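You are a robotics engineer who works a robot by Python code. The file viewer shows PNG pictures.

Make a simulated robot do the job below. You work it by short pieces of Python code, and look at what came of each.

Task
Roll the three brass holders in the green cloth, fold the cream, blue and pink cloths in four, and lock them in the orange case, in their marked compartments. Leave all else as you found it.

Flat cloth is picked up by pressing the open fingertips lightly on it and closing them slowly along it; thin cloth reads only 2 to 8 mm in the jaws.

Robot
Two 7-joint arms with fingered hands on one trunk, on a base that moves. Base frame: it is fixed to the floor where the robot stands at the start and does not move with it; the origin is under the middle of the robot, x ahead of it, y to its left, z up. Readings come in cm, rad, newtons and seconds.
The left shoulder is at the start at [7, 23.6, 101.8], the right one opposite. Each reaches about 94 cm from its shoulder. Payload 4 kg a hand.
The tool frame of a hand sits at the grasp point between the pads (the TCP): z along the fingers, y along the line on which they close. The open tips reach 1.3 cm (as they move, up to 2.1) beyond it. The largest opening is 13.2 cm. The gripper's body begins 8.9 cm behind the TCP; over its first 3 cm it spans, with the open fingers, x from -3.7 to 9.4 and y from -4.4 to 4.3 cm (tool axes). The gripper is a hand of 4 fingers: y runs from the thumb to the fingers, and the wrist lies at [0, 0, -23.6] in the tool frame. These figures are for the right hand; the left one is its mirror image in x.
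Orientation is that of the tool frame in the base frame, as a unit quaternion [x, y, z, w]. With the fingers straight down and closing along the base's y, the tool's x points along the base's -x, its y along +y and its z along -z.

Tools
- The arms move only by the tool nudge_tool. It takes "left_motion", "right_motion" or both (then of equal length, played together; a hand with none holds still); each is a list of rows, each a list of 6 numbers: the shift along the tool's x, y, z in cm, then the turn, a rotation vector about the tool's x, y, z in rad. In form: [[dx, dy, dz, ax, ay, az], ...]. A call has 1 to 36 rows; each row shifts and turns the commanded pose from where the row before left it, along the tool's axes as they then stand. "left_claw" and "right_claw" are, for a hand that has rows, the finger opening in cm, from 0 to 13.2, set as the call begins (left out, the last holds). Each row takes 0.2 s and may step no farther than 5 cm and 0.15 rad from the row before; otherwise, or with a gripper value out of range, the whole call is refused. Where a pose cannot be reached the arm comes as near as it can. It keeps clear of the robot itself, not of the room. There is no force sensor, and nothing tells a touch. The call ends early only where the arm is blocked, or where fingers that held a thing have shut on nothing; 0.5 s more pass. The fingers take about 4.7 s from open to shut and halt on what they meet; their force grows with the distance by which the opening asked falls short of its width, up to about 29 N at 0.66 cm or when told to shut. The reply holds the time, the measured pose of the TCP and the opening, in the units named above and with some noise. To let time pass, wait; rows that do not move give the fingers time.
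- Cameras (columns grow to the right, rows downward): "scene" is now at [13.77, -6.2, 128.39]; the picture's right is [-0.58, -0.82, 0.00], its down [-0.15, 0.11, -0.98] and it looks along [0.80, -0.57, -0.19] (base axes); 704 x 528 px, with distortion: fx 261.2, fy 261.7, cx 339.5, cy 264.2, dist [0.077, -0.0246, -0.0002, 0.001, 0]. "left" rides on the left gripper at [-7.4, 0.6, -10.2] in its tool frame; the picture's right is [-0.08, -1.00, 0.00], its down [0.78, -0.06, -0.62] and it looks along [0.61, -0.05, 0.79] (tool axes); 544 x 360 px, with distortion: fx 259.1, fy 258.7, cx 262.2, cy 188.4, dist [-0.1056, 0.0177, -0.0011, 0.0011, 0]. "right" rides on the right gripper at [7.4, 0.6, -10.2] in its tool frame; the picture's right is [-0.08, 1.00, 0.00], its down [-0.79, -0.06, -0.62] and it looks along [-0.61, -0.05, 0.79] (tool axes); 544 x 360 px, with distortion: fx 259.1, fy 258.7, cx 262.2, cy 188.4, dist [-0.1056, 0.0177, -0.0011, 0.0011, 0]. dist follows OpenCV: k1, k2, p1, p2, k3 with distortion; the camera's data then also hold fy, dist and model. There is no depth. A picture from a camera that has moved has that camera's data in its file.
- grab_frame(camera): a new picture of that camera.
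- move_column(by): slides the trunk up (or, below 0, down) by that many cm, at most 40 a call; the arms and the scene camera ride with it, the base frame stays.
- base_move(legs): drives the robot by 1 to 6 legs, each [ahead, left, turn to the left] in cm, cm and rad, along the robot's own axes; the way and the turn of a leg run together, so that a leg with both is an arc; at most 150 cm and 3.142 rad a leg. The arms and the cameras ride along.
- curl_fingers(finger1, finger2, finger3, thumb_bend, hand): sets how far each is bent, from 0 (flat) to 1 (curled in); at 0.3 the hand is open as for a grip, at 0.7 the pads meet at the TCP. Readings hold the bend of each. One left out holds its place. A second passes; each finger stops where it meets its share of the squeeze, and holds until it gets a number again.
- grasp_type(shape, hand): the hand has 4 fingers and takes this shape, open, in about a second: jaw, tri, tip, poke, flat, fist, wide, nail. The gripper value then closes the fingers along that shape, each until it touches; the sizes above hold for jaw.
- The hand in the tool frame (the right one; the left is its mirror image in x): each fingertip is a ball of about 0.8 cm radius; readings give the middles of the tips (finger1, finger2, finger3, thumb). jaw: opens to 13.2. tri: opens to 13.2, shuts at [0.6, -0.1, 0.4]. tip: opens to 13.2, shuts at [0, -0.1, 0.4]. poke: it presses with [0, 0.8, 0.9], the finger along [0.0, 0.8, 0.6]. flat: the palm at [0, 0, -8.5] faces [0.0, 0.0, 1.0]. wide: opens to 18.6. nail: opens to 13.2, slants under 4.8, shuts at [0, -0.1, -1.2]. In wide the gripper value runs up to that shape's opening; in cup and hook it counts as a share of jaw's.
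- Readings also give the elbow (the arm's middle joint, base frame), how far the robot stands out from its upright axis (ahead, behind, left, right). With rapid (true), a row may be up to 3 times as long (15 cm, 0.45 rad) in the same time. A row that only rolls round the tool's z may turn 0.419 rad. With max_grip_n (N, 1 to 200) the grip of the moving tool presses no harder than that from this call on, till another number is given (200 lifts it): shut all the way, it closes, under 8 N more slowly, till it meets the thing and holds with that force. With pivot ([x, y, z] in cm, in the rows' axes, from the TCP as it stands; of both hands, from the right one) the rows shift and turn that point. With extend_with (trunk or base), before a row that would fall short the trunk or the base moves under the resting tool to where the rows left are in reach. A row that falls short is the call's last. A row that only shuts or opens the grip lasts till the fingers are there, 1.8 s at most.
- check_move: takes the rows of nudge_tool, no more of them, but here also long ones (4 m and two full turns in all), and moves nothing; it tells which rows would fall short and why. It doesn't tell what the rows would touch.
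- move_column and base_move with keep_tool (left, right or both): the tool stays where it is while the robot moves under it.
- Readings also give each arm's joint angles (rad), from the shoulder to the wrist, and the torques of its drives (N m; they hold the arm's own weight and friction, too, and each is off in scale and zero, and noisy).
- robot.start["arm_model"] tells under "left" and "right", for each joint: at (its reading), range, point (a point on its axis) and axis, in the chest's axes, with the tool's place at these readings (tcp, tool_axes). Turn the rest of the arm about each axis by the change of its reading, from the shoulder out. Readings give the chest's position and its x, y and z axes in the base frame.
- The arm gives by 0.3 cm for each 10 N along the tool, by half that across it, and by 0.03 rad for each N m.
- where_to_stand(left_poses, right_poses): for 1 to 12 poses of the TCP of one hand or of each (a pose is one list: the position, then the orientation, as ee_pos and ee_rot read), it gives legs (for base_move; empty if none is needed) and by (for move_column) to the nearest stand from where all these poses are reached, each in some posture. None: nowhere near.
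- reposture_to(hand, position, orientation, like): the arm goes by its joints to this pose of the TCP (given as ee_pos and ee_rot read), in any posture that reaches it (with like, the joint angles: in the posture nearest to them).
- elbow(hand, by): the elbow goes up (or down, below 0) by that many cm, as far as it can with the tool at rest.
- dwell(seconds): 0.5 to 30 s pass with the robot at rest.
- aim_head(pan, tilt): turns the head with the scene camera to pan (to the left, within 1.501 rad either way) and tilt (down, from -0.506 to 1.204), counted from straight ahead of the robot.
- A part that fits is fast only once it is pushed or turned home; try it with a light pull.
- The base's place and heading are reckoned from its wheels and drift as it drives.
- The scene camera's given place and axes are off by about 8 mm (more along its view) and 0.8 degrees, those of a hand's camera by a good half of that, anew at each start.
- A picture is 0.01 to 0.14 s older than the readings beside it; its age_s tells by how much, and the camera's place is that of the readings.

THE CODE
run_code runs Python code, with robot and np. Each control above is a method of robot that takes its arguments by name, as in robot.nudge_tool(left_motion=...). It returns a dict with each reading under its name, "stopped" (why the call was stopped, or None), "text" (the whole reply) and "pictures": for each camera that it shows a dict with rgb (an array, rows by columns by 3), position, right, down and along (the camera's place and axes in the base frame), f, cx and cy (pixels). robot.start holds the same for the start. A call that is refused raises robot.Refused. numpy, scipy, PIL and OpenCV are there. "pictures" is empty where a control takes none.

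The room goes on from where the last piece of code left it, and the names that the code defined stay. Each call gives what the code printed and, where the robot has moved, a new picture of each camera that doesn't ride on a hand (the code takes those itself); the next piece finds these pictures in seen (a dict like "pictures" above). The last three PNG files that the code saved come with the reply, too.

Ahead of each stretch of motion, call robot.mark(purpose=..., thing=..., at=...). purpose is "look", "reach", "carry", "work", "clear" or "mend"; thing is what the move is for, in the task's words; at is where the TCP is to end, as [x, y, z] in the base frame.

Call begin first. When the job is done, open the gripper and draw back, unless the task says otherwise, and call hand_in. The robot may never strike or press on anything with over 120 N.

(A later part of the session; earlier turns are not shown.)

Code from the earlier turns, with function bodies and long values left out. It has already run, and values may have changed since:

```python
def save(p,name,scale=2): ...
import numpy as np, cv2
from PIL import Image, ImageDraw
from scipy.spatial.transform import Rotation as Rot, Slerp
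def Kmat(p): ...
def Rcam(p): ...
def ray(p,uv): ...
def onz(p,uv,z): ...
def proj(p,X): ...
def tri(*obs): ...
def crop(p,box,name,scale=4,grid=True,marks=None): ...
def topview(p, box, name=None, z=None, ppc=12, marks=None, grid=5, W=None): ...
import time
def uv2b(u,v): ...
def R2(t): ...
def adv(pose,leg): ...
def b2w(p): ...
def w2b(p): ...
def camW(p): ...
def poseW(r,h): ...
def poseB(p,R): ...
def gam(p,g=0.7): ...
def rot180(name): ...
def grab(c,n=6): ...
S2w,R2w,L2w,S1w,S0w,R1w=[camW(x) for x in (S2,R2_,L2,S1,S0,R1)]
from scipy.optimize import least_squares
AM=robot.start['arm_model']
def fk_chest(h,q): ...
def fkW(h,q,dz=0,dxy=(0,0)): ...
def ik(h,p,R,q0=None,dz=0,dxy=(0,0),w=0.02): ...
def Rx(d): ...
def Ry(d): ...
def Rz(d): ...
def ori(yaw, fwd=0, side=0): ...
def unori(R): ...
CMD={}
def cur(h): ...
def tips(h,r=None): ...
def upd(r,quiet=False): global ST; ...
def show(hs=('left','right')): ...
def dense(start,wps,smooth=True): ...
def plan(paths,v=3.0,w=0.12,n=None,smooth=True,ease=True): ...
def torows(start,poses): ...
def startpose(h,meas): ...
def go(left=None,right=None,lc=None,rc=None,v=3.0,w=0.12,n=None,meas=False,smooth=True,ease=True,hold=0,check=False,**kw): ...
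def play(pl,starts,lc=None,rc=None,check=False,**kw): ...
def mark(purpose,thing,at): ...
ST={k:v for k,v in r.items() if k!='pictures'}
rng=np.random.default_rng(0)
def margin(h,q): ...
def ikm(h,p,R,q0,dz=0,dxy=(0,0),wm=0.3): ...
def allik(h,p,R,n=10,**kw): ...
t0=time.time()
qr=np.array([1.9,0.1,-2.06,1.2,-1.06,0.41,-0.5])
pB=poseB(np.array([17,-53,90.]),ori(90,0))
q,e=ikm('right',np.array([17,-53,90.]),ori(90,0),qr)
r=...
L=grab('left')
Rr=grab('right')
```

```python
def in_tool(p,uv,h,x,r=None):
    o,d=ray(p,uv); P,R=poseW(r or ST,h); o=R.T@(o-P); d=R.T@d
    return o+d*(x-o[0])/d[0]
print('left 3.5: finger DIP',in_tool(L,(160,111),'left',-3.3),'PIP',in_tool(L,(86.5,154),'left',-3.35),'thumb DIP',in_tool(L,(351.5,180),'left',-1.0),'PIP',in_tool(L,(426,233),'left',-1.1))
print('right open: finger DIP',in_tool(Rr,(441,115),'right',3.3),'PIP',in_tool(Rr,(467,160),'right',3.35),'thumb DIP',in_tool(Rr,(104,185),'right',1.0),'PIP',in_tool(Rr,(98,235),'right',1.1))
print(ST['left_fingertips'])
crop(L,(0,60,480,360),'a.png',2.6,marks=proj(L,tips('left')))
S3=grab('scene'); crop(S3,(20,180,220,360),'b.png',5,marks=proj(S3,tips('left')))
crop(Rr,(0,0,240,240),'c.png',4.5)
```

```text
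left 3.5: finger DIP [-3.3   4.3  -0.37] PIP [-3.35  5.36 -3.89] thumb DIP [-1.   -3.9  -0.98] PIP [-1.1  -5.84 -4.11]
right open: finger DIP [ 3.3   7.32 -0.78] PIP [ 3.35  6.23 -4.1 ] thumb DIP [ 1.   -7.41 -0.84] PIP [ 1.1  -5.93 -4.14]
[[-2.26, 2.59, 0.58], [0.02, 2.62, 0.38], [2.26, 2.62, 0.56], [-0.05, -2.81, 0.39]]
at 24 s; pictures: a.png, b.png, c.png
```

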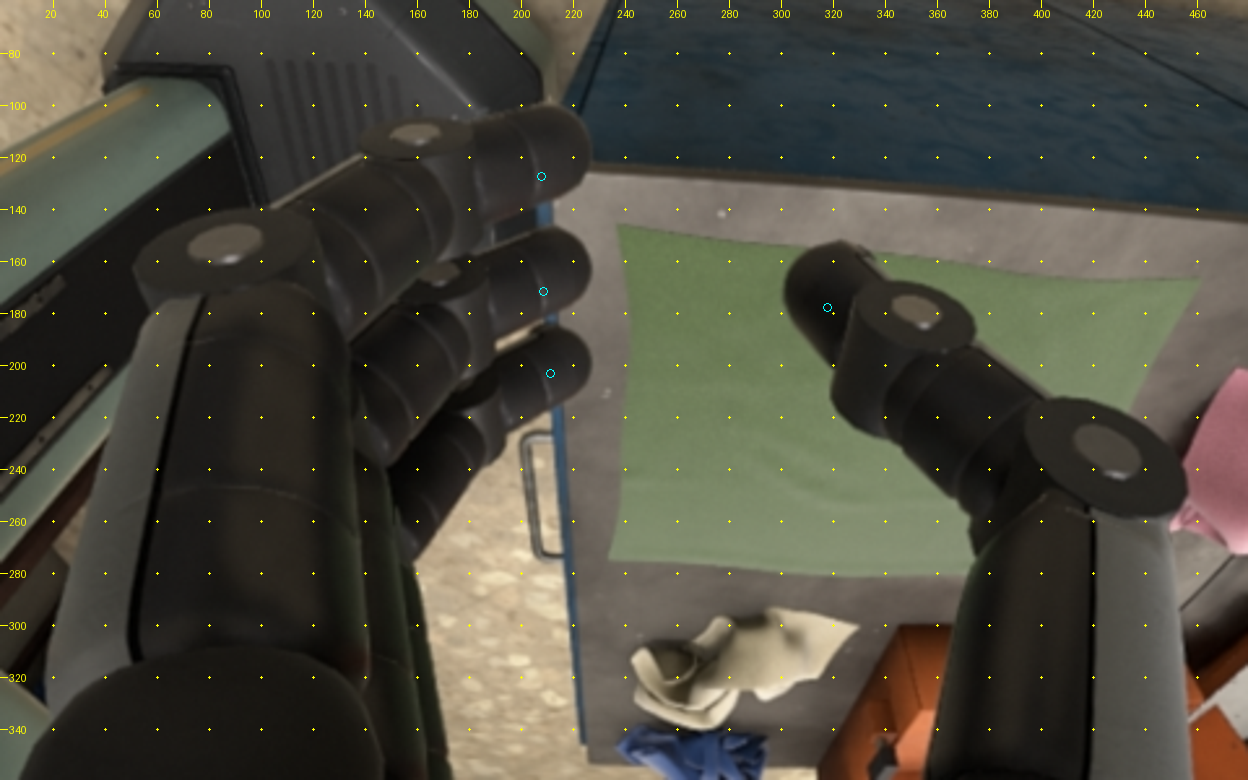

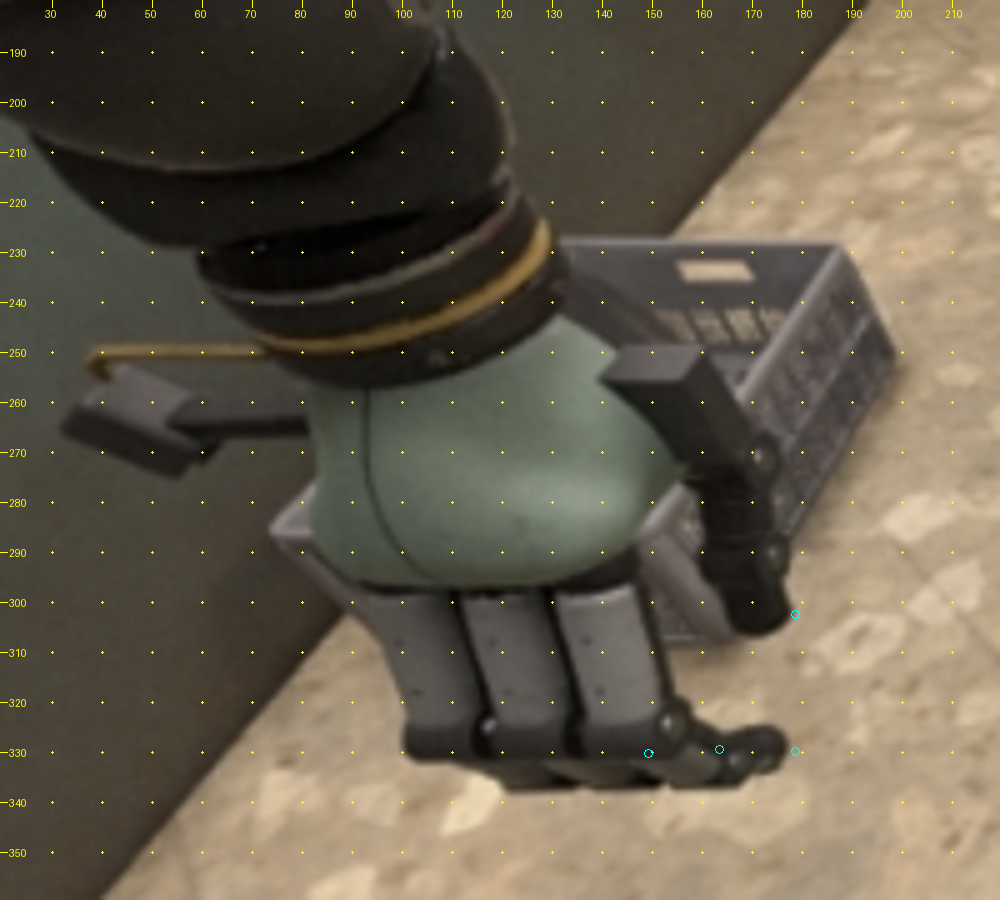

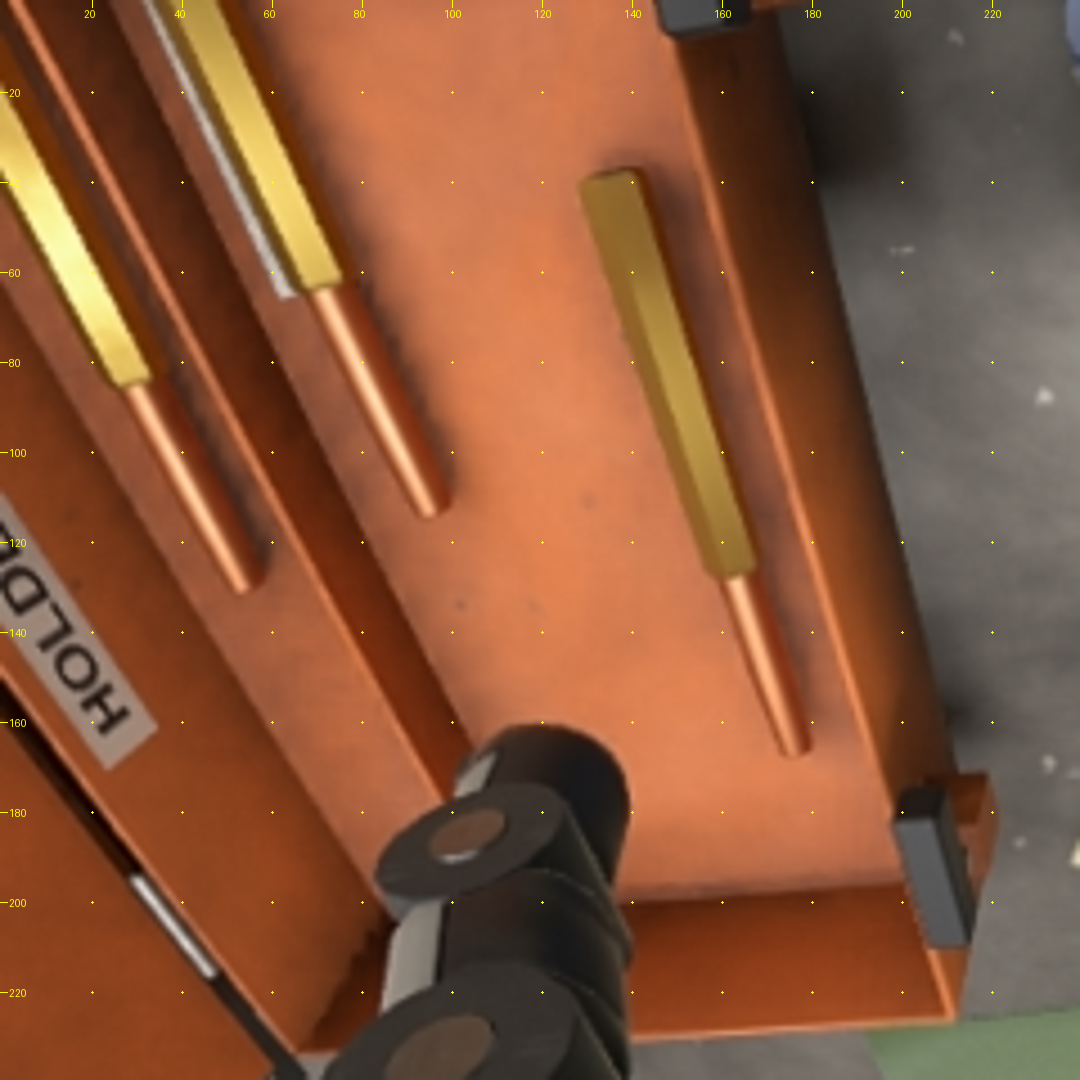

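```python
ZT=69.2
for nm,p in (('a',S3),('b',Rr),('c',L)):
    topview(gam(p,0.8),(-4,52,-70,4),nm+'.png',ppc=15)
```

```text
at 24 s; pictures: a.png, b.png, c.png
```

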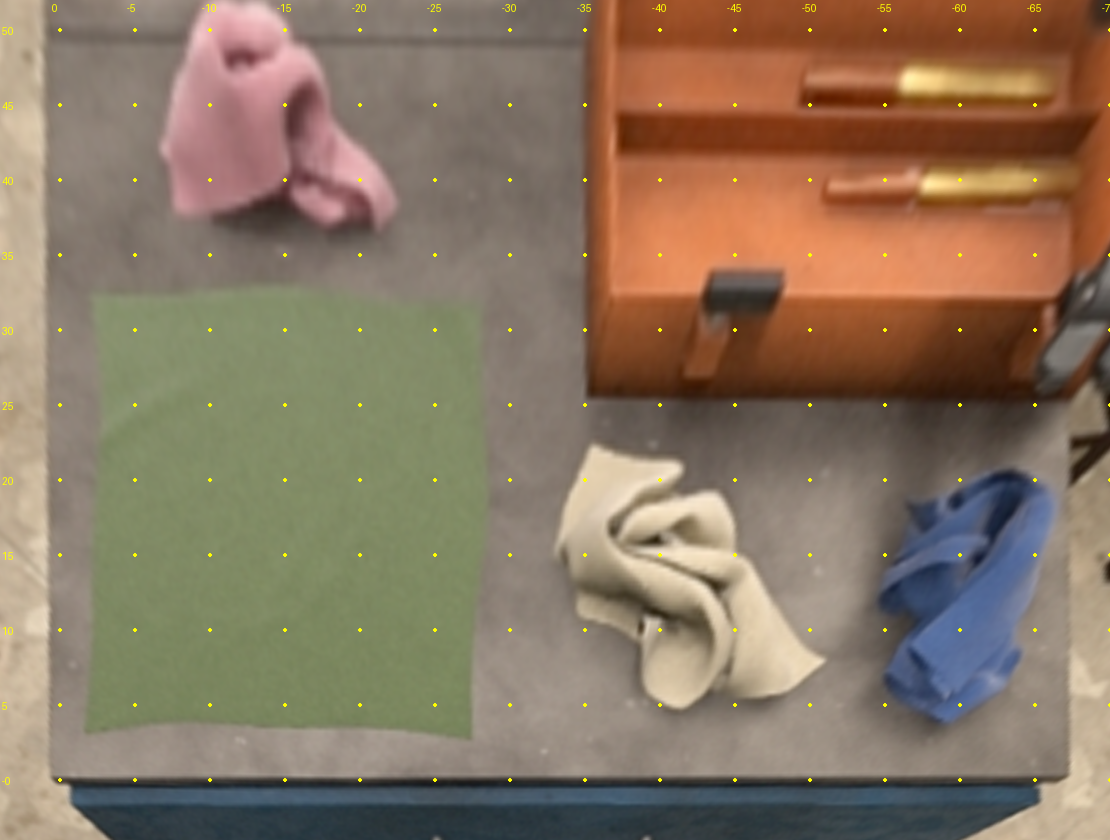

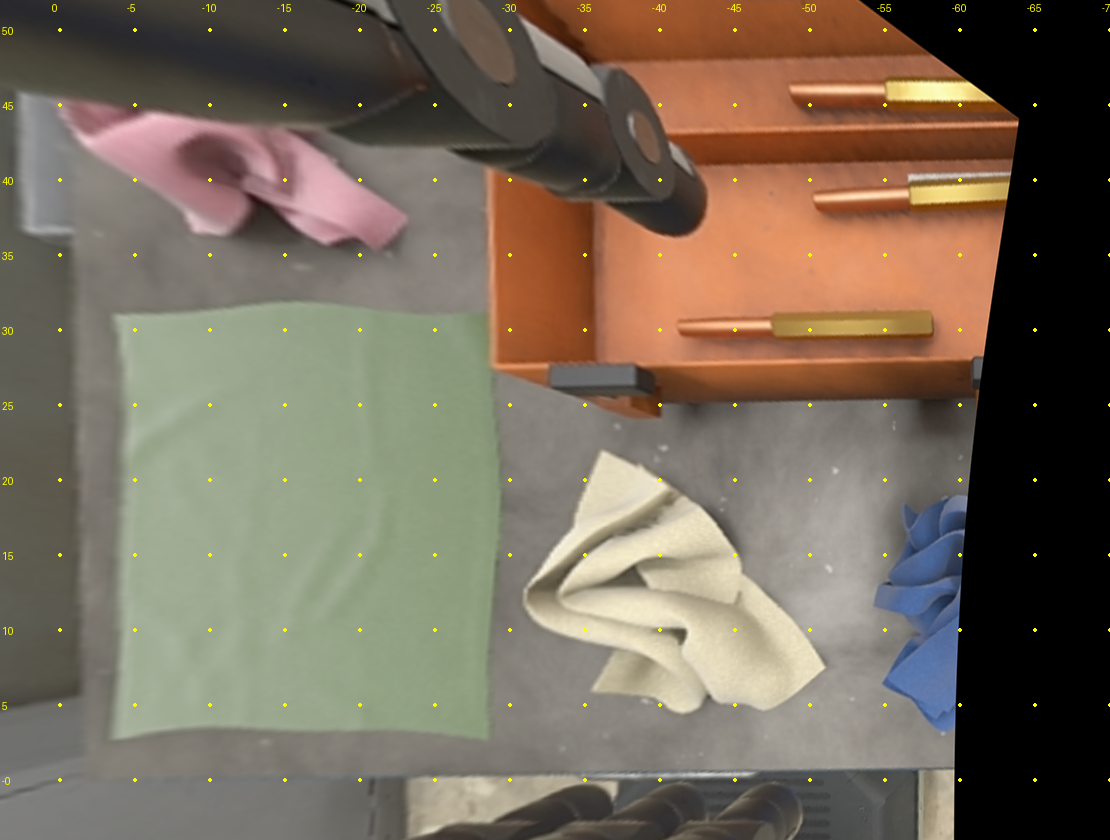

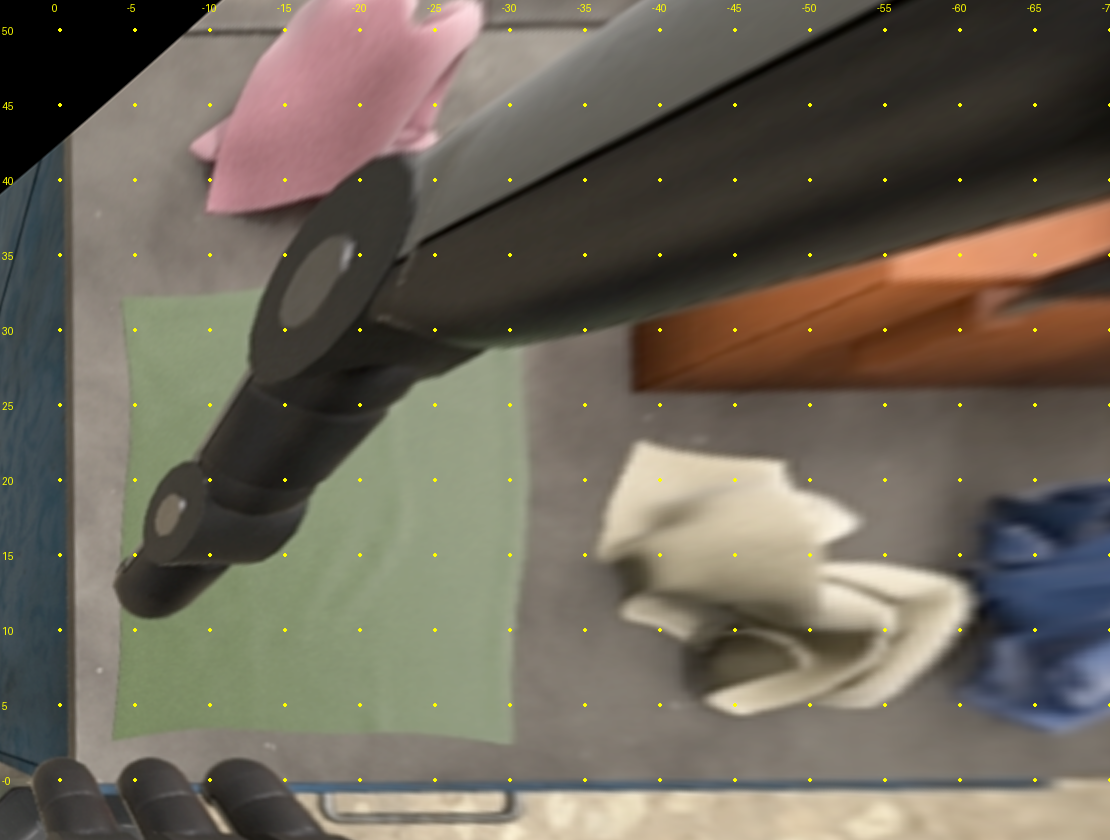

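```python
topview(gam(R2w,0.8),(-4,52,-70,4),'a.png',ppc=15)
topview(gam(L2w,0.8),(-4,52,-70,4),'b.png',ppc=15)
im=Image.new('RGB',(1200,800))
def sub(p,box,s,marks):
    crop(gam(p,0.55),box,'t.png',s,marks=marks); return Image.open('t.png')
im.paste(sub(L,(170,90,240,220),6,proj(L,tips('left'))),(0,0))
im.paste(sub(L,(290,140,350,200),6,proj(L,tips('left'))),(430,0))
im.paste(sub(Rr,(90,150,150,210),6,proj(Rr,tips('right'))),(430,400))
im.paste(sub(Rr,(375,85,442,215),6,proj(Rr,tips('right'))),(798,0))
im.save('c.png')
```

```text
at 24 s; pictures: b.png, t.png, c.png
```

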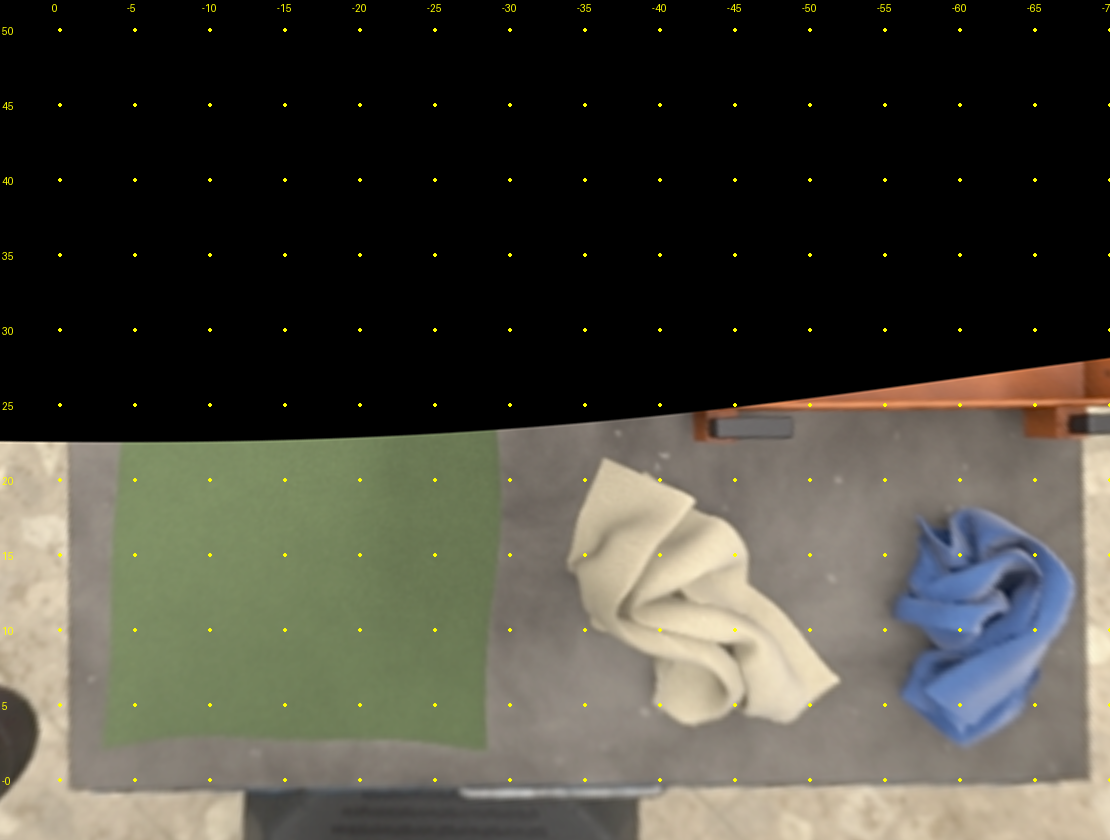

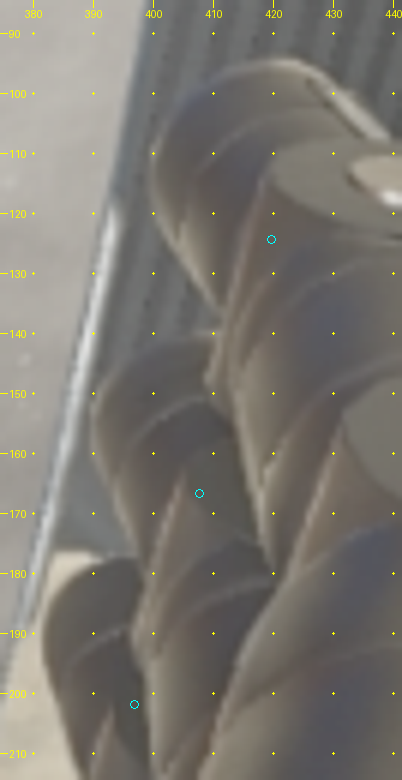

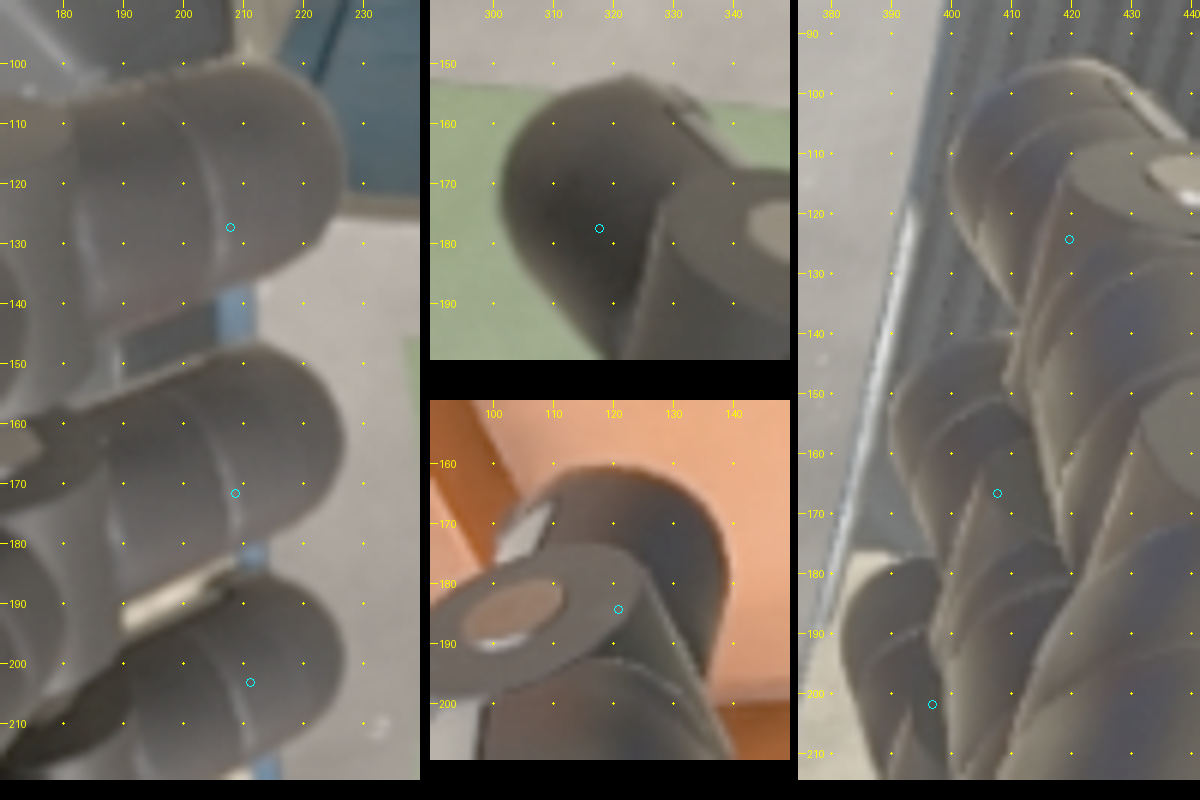

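View /workdir/runs/start0/a.png

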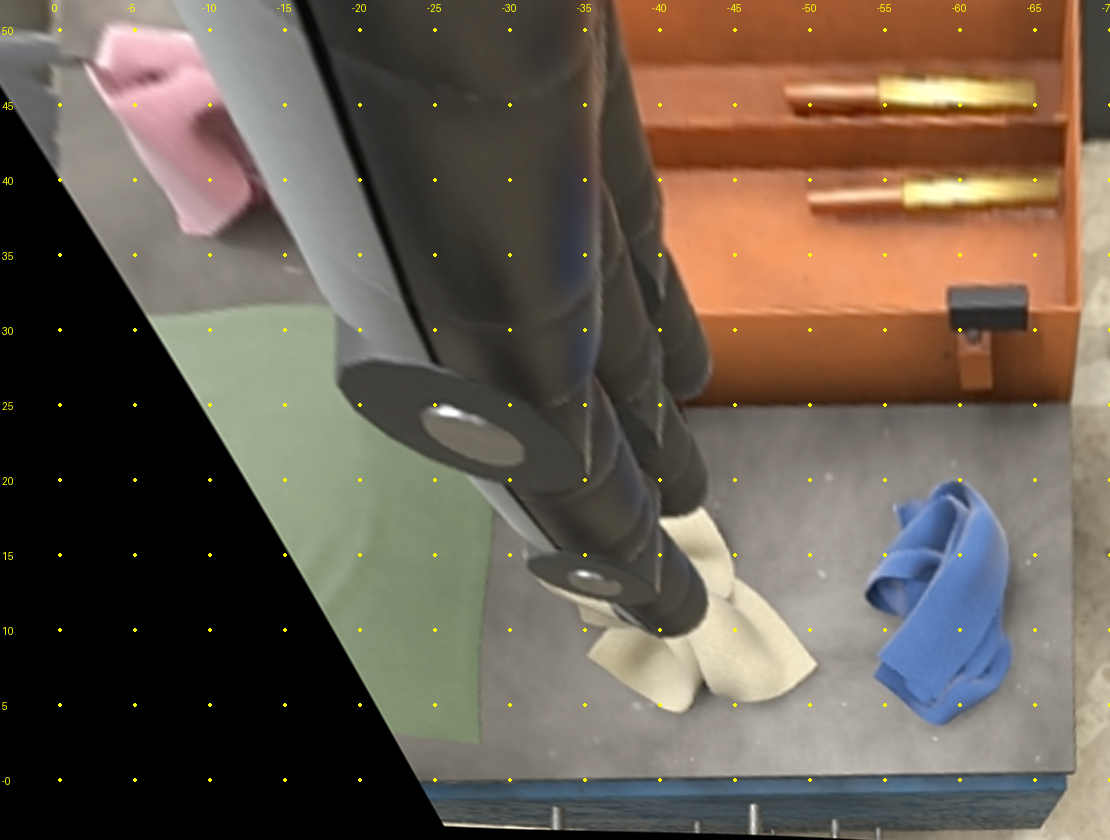

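```python
def tv2px(p,c,r_,box=(-4,52,-70,4),ppc=15,z=69.2): return proj(p,[box[1]-r_/ppc,box[3]-c/ppc,z])[0]
views={'S':(S3,'scene'),'Rr':(Rr,'right'),'L':(L,'left'),'L2':(L2w,'left'),'R2':(R2w,'right')}
T={ # table-plane points, top-view pixels
'gNL':{'S':(85,734),'Rr':(111,739),'L':(113,741),'L2':(103,746)},
'gNR':{'S':(473,739),'Rr':(491,740),'L':(515,745),'L2':(488,751),'R2':(481,743)},
'gFL':{'S':(92,296),'Rr':(113,314),'L':(123,298)},
's1':{'S':(241,741),'Rr':(265,742),'L':(270,746),'L2':(255,753)},
's2':{'S':(72,664),'L':(100,670),'L2':(91,679)},
's3':{'S':(819,571),'Rr':(828,568),'L2':(831,578),'R2':(821,574)},
's4':{'S':(827,472),'Rr':(835,470),'L2':(838,480),'R2':(828,477)},
's5':{'S':(653,442),'Rr':(663,448),'L':(699,440),'L2':(664,455)},
's6':{'S':(630,706),'Rr':(640,704),'L2':(644,712),'R2':(636,706)},
's7':{'S':(544,750),'Rr':(561,749),'R2':(550,753)},
's8':{'Rr':(301,267),'R2':(293,269)},
's9':{'Rr':(617,426),'L':(648,416),'L2':(618,434)},
'tFR':{'S':(1069,776),'L2':(1089,779),'R2':(1074,772)},
'tFL':{'S':(50,778),'L':(76,780),'L2':(69,790)},
'cFL':{'S':(588,397),'L':(633,391)},
'cFR':{'S':(1070,399),'R2':(1072,404)},
}
F={'cream':{'S':(826,661),'Rr':(826,667),'L2':(841,681),'R2':(817,665)},
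'cream2':{'S':(593,445),'Rr':(602,451),'L':(638,441),'L2':(604,458)},
'H1j':{'S':(900,82),'Rr':(885,91),'R2':(879,94)},'H2j':{'S':(921,186),'Rr':(909,193),'R2':(903,193)},
'btnL_tbl':{'S':(706,272),'Rr':(551,364)},
}
obs=[]
for D in (T,F):
    for k,d in D.items():
        for v,cr in d.items(): obs.append((k,v,tv2px(views[v][0],*cr)))
# direct pixel points
for k,v,uv in [('labTL','S',(406.5,220.5)),('labTL','R2',(362.3,272.3)),('labBL','S',(405,226.5)),('labBL','R2',(360,264.3)),('labTL','Rr',(23.5,170.5)),('labBL','Rr',(34.5,161.3)),
    ('FLtop','S',(380.5,269.3)),('FLtop','Rr',(211.5,226.5)),('BRtop','S',(475.5,218.3)),('BRtop','R2',(270,282.5)),('FRtop','S',(511,268.5)),('FRtop','R2',(259,211))]:
    obs.append((k,v,np.array(uv,float)))
names=list(dict.fromkeys(o[0] for o in obs))
def corr(p,x):
    q=dict(p); R=Rcam(p); q['position']=np.array(p['position'])+R@x[:3]; R=R@Rot.from_rotvec(x[3:6]).as_matrix()
    q['right'],q['down'],q['along']=R.T; return q
X0=np.array([tri(*[(views[v][0],uv) for k,v,uv in obs if k==n])[0] for n in names])
tipobs=[(L,'left',tips('left'),[(208.5,118),(210,163),(211.8,199),(319,170.5)]),(Rr,'right',tips('right'),[(419.5,113.5),(407.5,157.5),(397,193),(120.5,179)])]
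ci={'scene':0,'left':1,'right':2}
def res(x,wt=0.3):
    C=x[:18].reshape(3,6); zt=x[18]; E=x[19:31].reshape(4,3); X=x[31:].reshape(-1,3); out=[]
    cams={}
    for i,(v,(p,c)) in enumerate(views.items()):
        cams[v]=corr(p,C[ci[c]])
        if i>0: cams[v]['position']=cams[v]['position']+E[i-1]
    for k,v,uv in obs: out+=list((proj(cams[v],X[names.index(k)])[0]-uv)/0.6)
    for k in T: out.append((X[names.index(k),2]-zt-(0.15 if k[0]=='g' else 0))/0.08)
    for p,c,P,uv in tipobs: out+=list(((proj(corr(p,C[ci[c]]),P)-np.array(uv))*wt).ravel())
    out+=list(C[0]/[.5,.5,.8,.01,.01,.01])+list(C[1]/[.3,.3,.4,.006,.006,.006])+list(C[2]/[.3,.3,.4,.006,.006,.006])+list(E.ravel()/0.2)
    return np.array(out)
for wt in (0.0,0.5):
    s=least_squares(res,np.r_[np.zeros(18),69.2,np.zeros(12),X0.ravel()],args=(wt,))
    np.set_printoptions(precision=3); print(wt,s.cost,'\n',s.x[:18].reshape(3,6),s.x[18],'\n',s.x[19:31].reshape(4,3)); np.set_printoptions(precision=2)
    print(np.abs(s.fun[:2*len(obs)]).max(), np.sqrt((s.fun[:2*len(obs)]**2).mean()))
for n,X in zip(names,s.x[31:].reshape(-1,3)): print(n,X)
```

```text
0.0 24.55861795599984 
 [[ 0.339  0.013  0.815 -0.003  0.003 -0.011]
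 [ 0.025 -0.025  0.172  0.01  -0.001 -0.004]
 [ 0.019  0.174 -0.149 -0.006 -0.001  0.001]] 69.54593855769546 
 [[-0.094  0.076  0.018]
 [ 0.096 -0.016 -0.115]
 [ 0.001  0.083  0.075]
 [-0.039 -0.088  0.059]]
1.4450648993409252 0.4855815010611202
0.5 30.677684323506888 
 [[ 0.423 -0.118  0.939 -0.003  0.004 -0.011]
 [-0.058  0.463  0.231  0.012  0.    -0.004]
 [ 0.009  0.362 -0.035 -0.005 -0.     0.002]] 69.90749996880997 
 [[-0.151  0.001  0.149]
 [ 0.09   0.013 -0.128]
 [ 0.184  0.013 -0.089]
 [-0.179  0.04   0.095]]
1.4911857259788046 0.48702402689614965
gNL [ 2.74 -3.19 70.03]
gNR [  2.67 -28.43  70.04]
gFL [30.92 -3.59 70.09]
s1 [  2.44 -13.22  69.92]
s2 [ 7.26 -2.36 69.93]
s3 [ 13.98 -50.83  69.89]
s4 [ 20.43 -51.3   69.9 ]
s5 [ 21.98 -39.9   69.92]
s6 [  5.12 -38.53  69.94]
s7 [  2.05 -32.97  69.92]
s8 [ 34.13 -15.79  69.92]
s9 [ 23.4  -36.85  69.9 ]
tFR [  0.81 -67.55  69.87]
tFL [ 0.08 -0.91 69.87]
cFL [ 24.99 -35.72  69.93]
cFR [ 25.31 -67.4   69.89]
cream [  7.64 -50.93  70.75]
cream2 [ 21.77 -35.94  70.04]
H1j [ 43.93 -54.98  71.51]
H2j [ 37.65 -56.46  71.38]
btnL_tbl [ 24.4  -40.21  78.46]
labTL [ 47.43 -46.05  75.85]
labBL [ 47.51 -45.99  73.63]
FLtop [ 25.03 -35.26  76.46]
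BRtop [ 48.12 -67.18  76.26]
FRtop [ 25.77 -67.38  76.14]
at 24 s; pictures: none, as the robot has not moved
```

```python
CAL={c:s.x[:18].reshape(3,6)[i].copy() for c,i in ci.items()}
ZT=69.9
def grab(c,n=6):
    ps=[robot.grab_frame(camera=c)['pictures'][c] for i in range(n)]
    p=dict(ps[-1])
    if n>1: p['rgb']=np.round(np.mean([q['rgb'].astype(float) for q in ps],0)).astype(np.uint8)
    raw=camW(p); q=corr(raw,CAL[c]); q['raw']={k:v for k,v in raw.items() if k!='rgb'}; q['cam']=c
    return q
Sc=corr(S3,CAL['scene']); Rc=corr(Rr,CAL['right']); R2c=corr(R2w,CAL['right']); Lc=corr(L,CAL['left']); L2c=corr(L2w,CAL['left'])
Zf=ZT+0.25
for k,uv in {'H3 endL':(128.3,40),'H3 endR':(144,39.5),'H3 top end':(136,37.5),'H3 joint L':(156.5,126.5),'H3 joint R':(167.7,125.5),'H3 tipL':(173,166.5),'H3 tipR':(179.5,165.5),'H3 cuL':(160.5,128),'H3 cuR':(168,127)}.items(): print(k,onz(Rc,uv,Zf+0.8))
print('floor/left wall',onz(Rc,(150,199.5),Zf),'div bottom',onz(Rc,(80,112),Zf),onz(Rc,(45,36),Zf),'back wall bottom',onz(Rc,(40,124),Zf),onz(Rc,(75,182),Zf))
print('front rim',onz(Rc,(160,50),76.4),onz(Rc,(195,168),76.4))
for z in (71.9,72.2,72.5): print('div top',z,onz(Rc,(40,70),z),onz(Rc,(80,142),z),onz(Sc,(420,242.7),z),onz(R2c,(320,245),z))
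print('div bottom',onz(Sc,(420,248.7),Zf),onz(R2c,(360,233.5),Zf),'back',onz(Sc,(400,235.3),Zf),onz(R2c,(360,252),Zf))
topview(gam(Rc,0.8),(24,52,-70,-34),'a.png',ppc=30,z=Zf+0.8,grid=2)
```

```text
H3 endL [ 30.5  -57.79  70.95]
H3 endR [ 28.8  -57.62  70.95]
H3 top end [ 29.59 -57.91  70.95]
H3 joint L [ 30.44 -47.87  70.95]
H3 joint R [ 28.98 -47.86  70.95]
H3 tipL [ 30.03 -41.87  70.95]
H3 tipR [ 29.08 -41.95  70.95]
H3 cuL [ 29.99 -47.62  70.95]
H3 cuR [ 29.   -47.66  70.95]
floor/left wall [ 35.9  -35.64  70.15] div bottom [ 40.25 -50.59  70.15] [ 40.25 -59.51  70.15] back wall bottom [ 46.91 -49.73  70.15] [ 46.83 -40.    70.15]
front rim [ 25.37 -57.1   76.4 ] [ 25.07 -44.84  76.4 ]
div top 71.9 [ 41.34 -56.43  71.9 ] [ 40.89 -47.29  71.9 ] [ 41.48 -49.74  71.9 ] [ 41.45 -55.43  71.9 ]
div top 72.2 [ 41.08 -56.47  72.2 ] [ 40.64 -47.42  72.2 ] [ 41.1  -49.59  72.2 ] [ 41.07 -55.5   72.2 ]
div top 72.5 [ 40.82 -56.51  72.5 ] [ 40.38 -47.56  72.5 ] [ 40.73 -49.44  72.5 ] [ 40.7  -55.57  72.5 ]
div bottom [ 40.72 -49.97  70.15] [ 40.73 -46.09  70.15] back [ 47.5  -45.    70.15] [ 47.58 -45.06  70.15]
at 24 s; pictures: a.png
```

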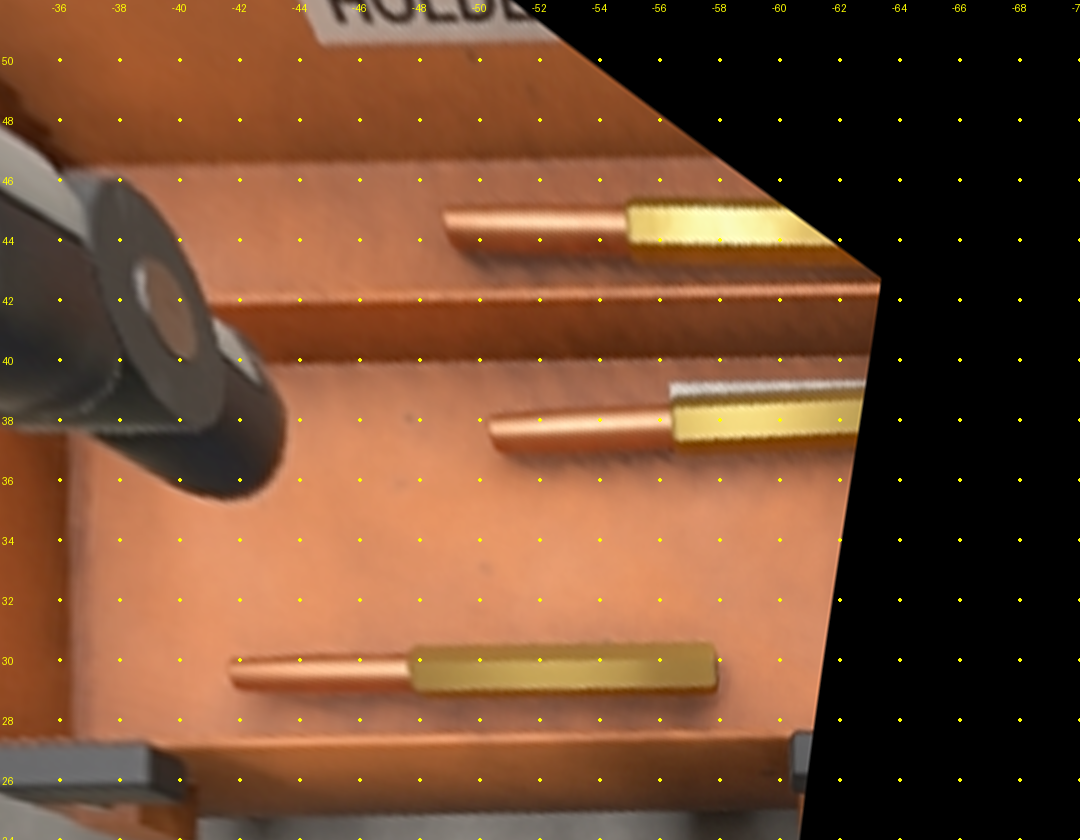

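```python
mark('reach','first brass holder',(32.7,-49.3,71.6))
go(right=[((28,-50.3,85),ori(90,0)),((32.7,-49.3,77),ori(90,0))],rc=8,v=2.5,meas=True)
show(['right'])
R3=grab('right'); crop(gam(R3),(0,0,544,360),'a.png',2.4,marks=proj(R3,tips('right')))
topview(gam(R3,0.8),(24,52,-70,-34),'b.png',ppc=30,z=70.85,grid=2)
```

```text
right [ 32.8  -49.24  77.07] [89.9 -0.   0.1] w 7.9 q [1.943, 0.229, -2.391, 0.89, -1.203, 0.731, -0.93] tau [24.35, -0.93, 3.99, -4.74, 0.14, 0.05, -0.15]
   tips [[27.94, -51.51, 76.59], [27.98, -49.3, 76.54], [27.96, -46.91, 76.63], [37.73, -49.24, 76.61]] bend [0.46, 0.46, 0.46, 0.46]
t 27.0 chest z 101.74
at 27 s; pictures: scene, a.png, b.png
```

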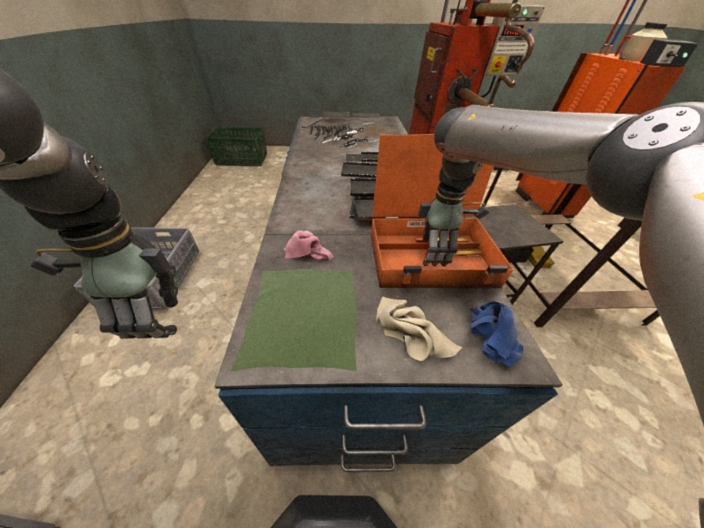

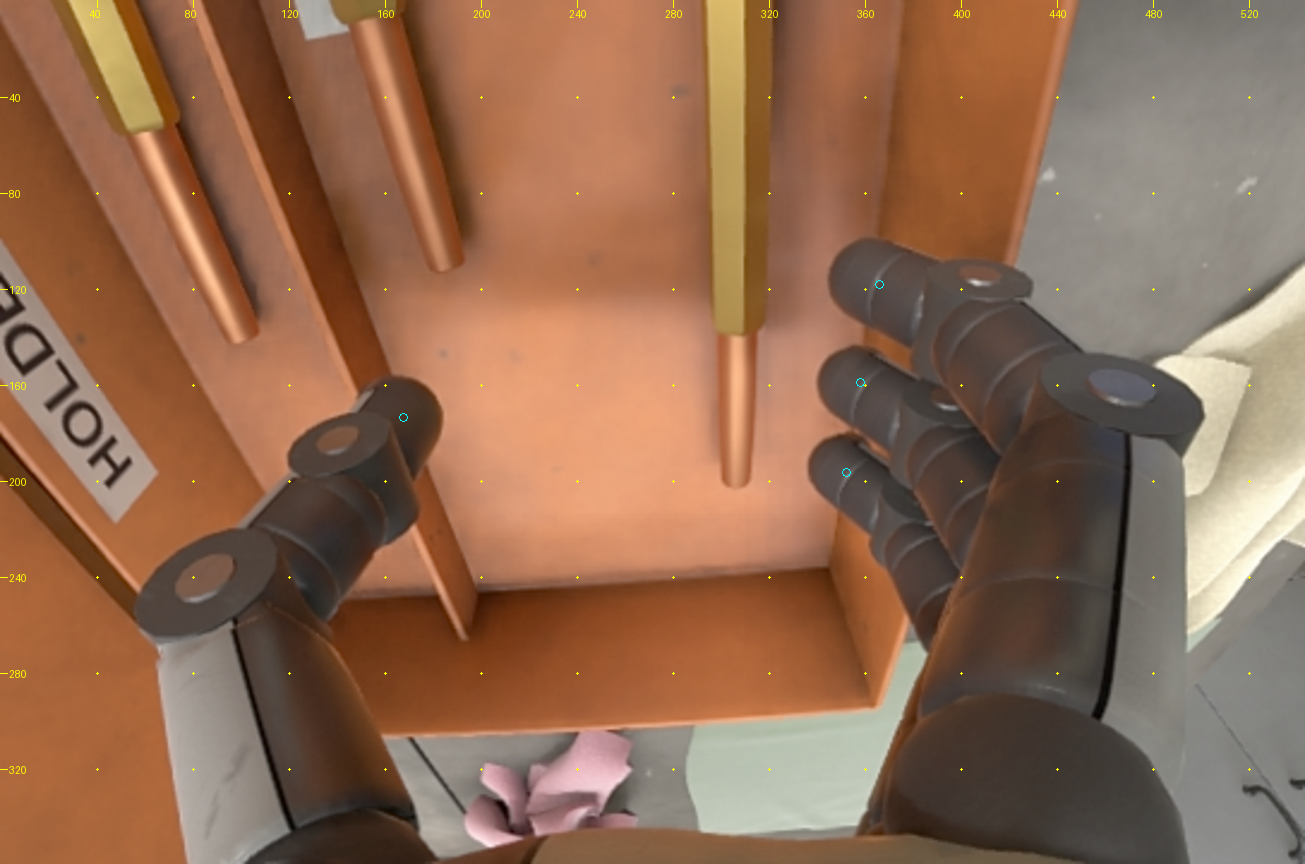

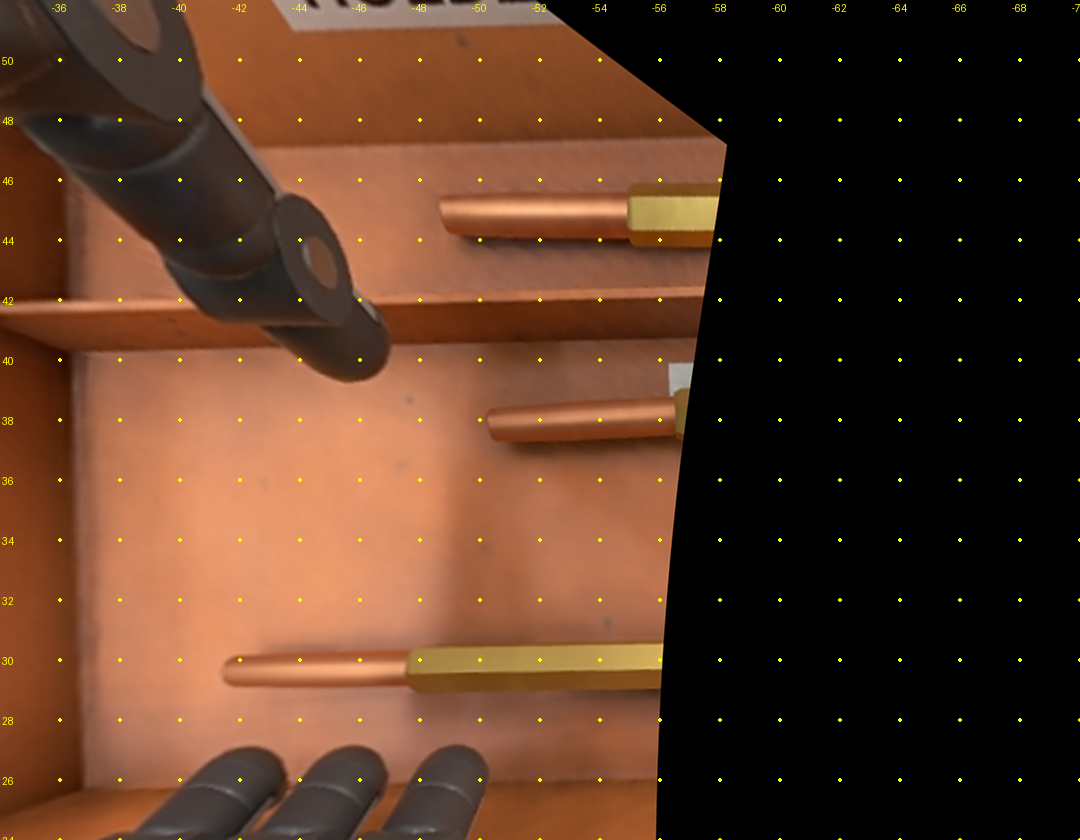

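```python
def tv(p,c,r_,box,ppc,z): return proj(p,[box[1]-r_/ppc,box[3]-c/ppc,z])[0]
bx=(24,52,-70,-34)
for k,(c1,c2) in {'speck1':((409,418),(409,400)),'speck2':((485,566),(487,548)),'speck3':((401,484),(402,465)),'H3 tip':((230,673),(223,671)),'H3 j':((410,672),(408,670)),'H2 tip':((490,432),(489,424)),'label':((670,384),(669,365)),'H1 j':((627,222),(628,213))}.items():
    print(k,*tri((Rc,tv(Rc,*c1,bx,30,70.95)),(R3,tv(R3,*c2,bx,30,70.85))))
print('finger DIP',in_tool(R3,(408,114),'right',3.3),'PIP',in_tool(R3,(466.5,160),'right',3.35),'thumb DIP',in_tool(R3,(140,182.5),'right',1.0),'PIP',in_tool(R3,(85.5,239),'right',1.1))
print('open DIP',in_tool(Rc,(441,115),'right',3.3,r),'PIP',in_tool(Rc,(467,160),'right',3.35,r),'thumb DIP',in_tool(Rc,(104,185),'right',1.0,r),'PIP',in_tool(Rc,(98,235),'right',1.1,r))
print('left 3.5: finger DIP',in_tool(Lc,(160,111),'left',-3.3),'PIP',in_tool(Lc,(86.5,154),'left',-3.35),'thumb DIP',in_tool(Lc,(351.5,180),'left',-1.0),'PIP',in_tool(Lc,(426,233),'left',-1.1))
print('front wall bottom',onz(R3,(367,80),70.15),'rim',onz(R3,(428,80),76.4))
print('div',onz(R3,(142.5,100),70.15),onz(R3,(122,100),72.5))
```

```text
speck1 [ 39.17 -46.96  69.48] [0.3, 0.6]
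speck2 [ 33.84 -49.77  69.69] [0.2, 0.4]
speck3 [ 36.83 -46.71  69.52] [0.2, 0.4]
H3 tip [ 29.63 -41.57  70.9 ] [0.5, 0.8]
H3 j [ 29.66 -47.6   70.82] [0.1, 0.2]
H2 tip [ 38.03 -50.12  70.35] [0.1, 0.1]
label [ 40.48 -56.2   69.34] [0.9, 1.7]
H1 j [ 45.37 -54.82  70.18] [0.6, 1.2]
finger DIP [ 3.3   5.59 -1.61] PIP [ 3.35  5.75 -4.86] thumb DIP [ 1.   -5.28 -1.61] PIP [ 1.1  -6.03 -4.9 ]
open DIP [ 3.3   6.8  -1.77] PIP [ 3.35  5.81 -4.81] thumb DIP [ 1.   -7.06 -1.56] PIP [ 1.1  -5.65 -4.69]
left 3.5: finger DIP [-3.3   3.89 -1.54] PIP [-3.35  4.77 -4.74] thumb DIP [-1.   -3.59 -1.62] PIP [-1.1  -5.37 -4.57]
front wall bottom [ 25.72 -51.29  70.15] rim [ 25.36 -53.05  76.4 ]
div [ 40.94 -51.2   70.15] [ 41.04 -52.06  72.5 ]
at 27 s; pictures: none, as the robot has not moved
```

```python
mark('reach','first brass holder',(32.75,-49.2,71.65))
go(right=[((32.75,-49.2,71.65),ori(90,0))],v=1.5)
show(['right'])
R4=grab('right'); crop(gam(R4),(0,0,544,360),'a.png',2.4,marks=proj(R4,tips('right')))
for k,(c2) in {'speck1':(409,400),'speck2':(487,548),'speck3':(402,465),'H3 tip':(223,671),'H3 j':(408,670)}.items():
    print(k,tv(R3,*c2,bx,30,70.85))
topview(gam(R4,0.8),(24,52,-70,-34),'b.png',ppc=30,z=70.85,grid=2)
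```

```text
right [ 32.9  -49.21  71.8 ] [90.   0.1  0.1] w 7.9 q [1.831, 0.251, -2.306, 0.864, -1.194, 0.618, -0.941] tau [24.32, -1.14, 4.13, -4.36, -0.08, 0.0, -0.12]
   tips [[28.04, -51.49, 71.31], [28.08, -49.28, 71.26], [28.06, -46.89, 71.35], [37.83, -49.2, 71.35]] bend [0.46, 0.46, 0.46, 0.46]
t 28.2 chest z 101.79
speck1 [184.34 147.18]
speck2 [246.88 107.24]
speck3 [213.76 147.65]
H3 tip [306.04 202.78]
H3 j [307.66 138.43]
at 28 s; pictures: scene, a.png, b.png
```

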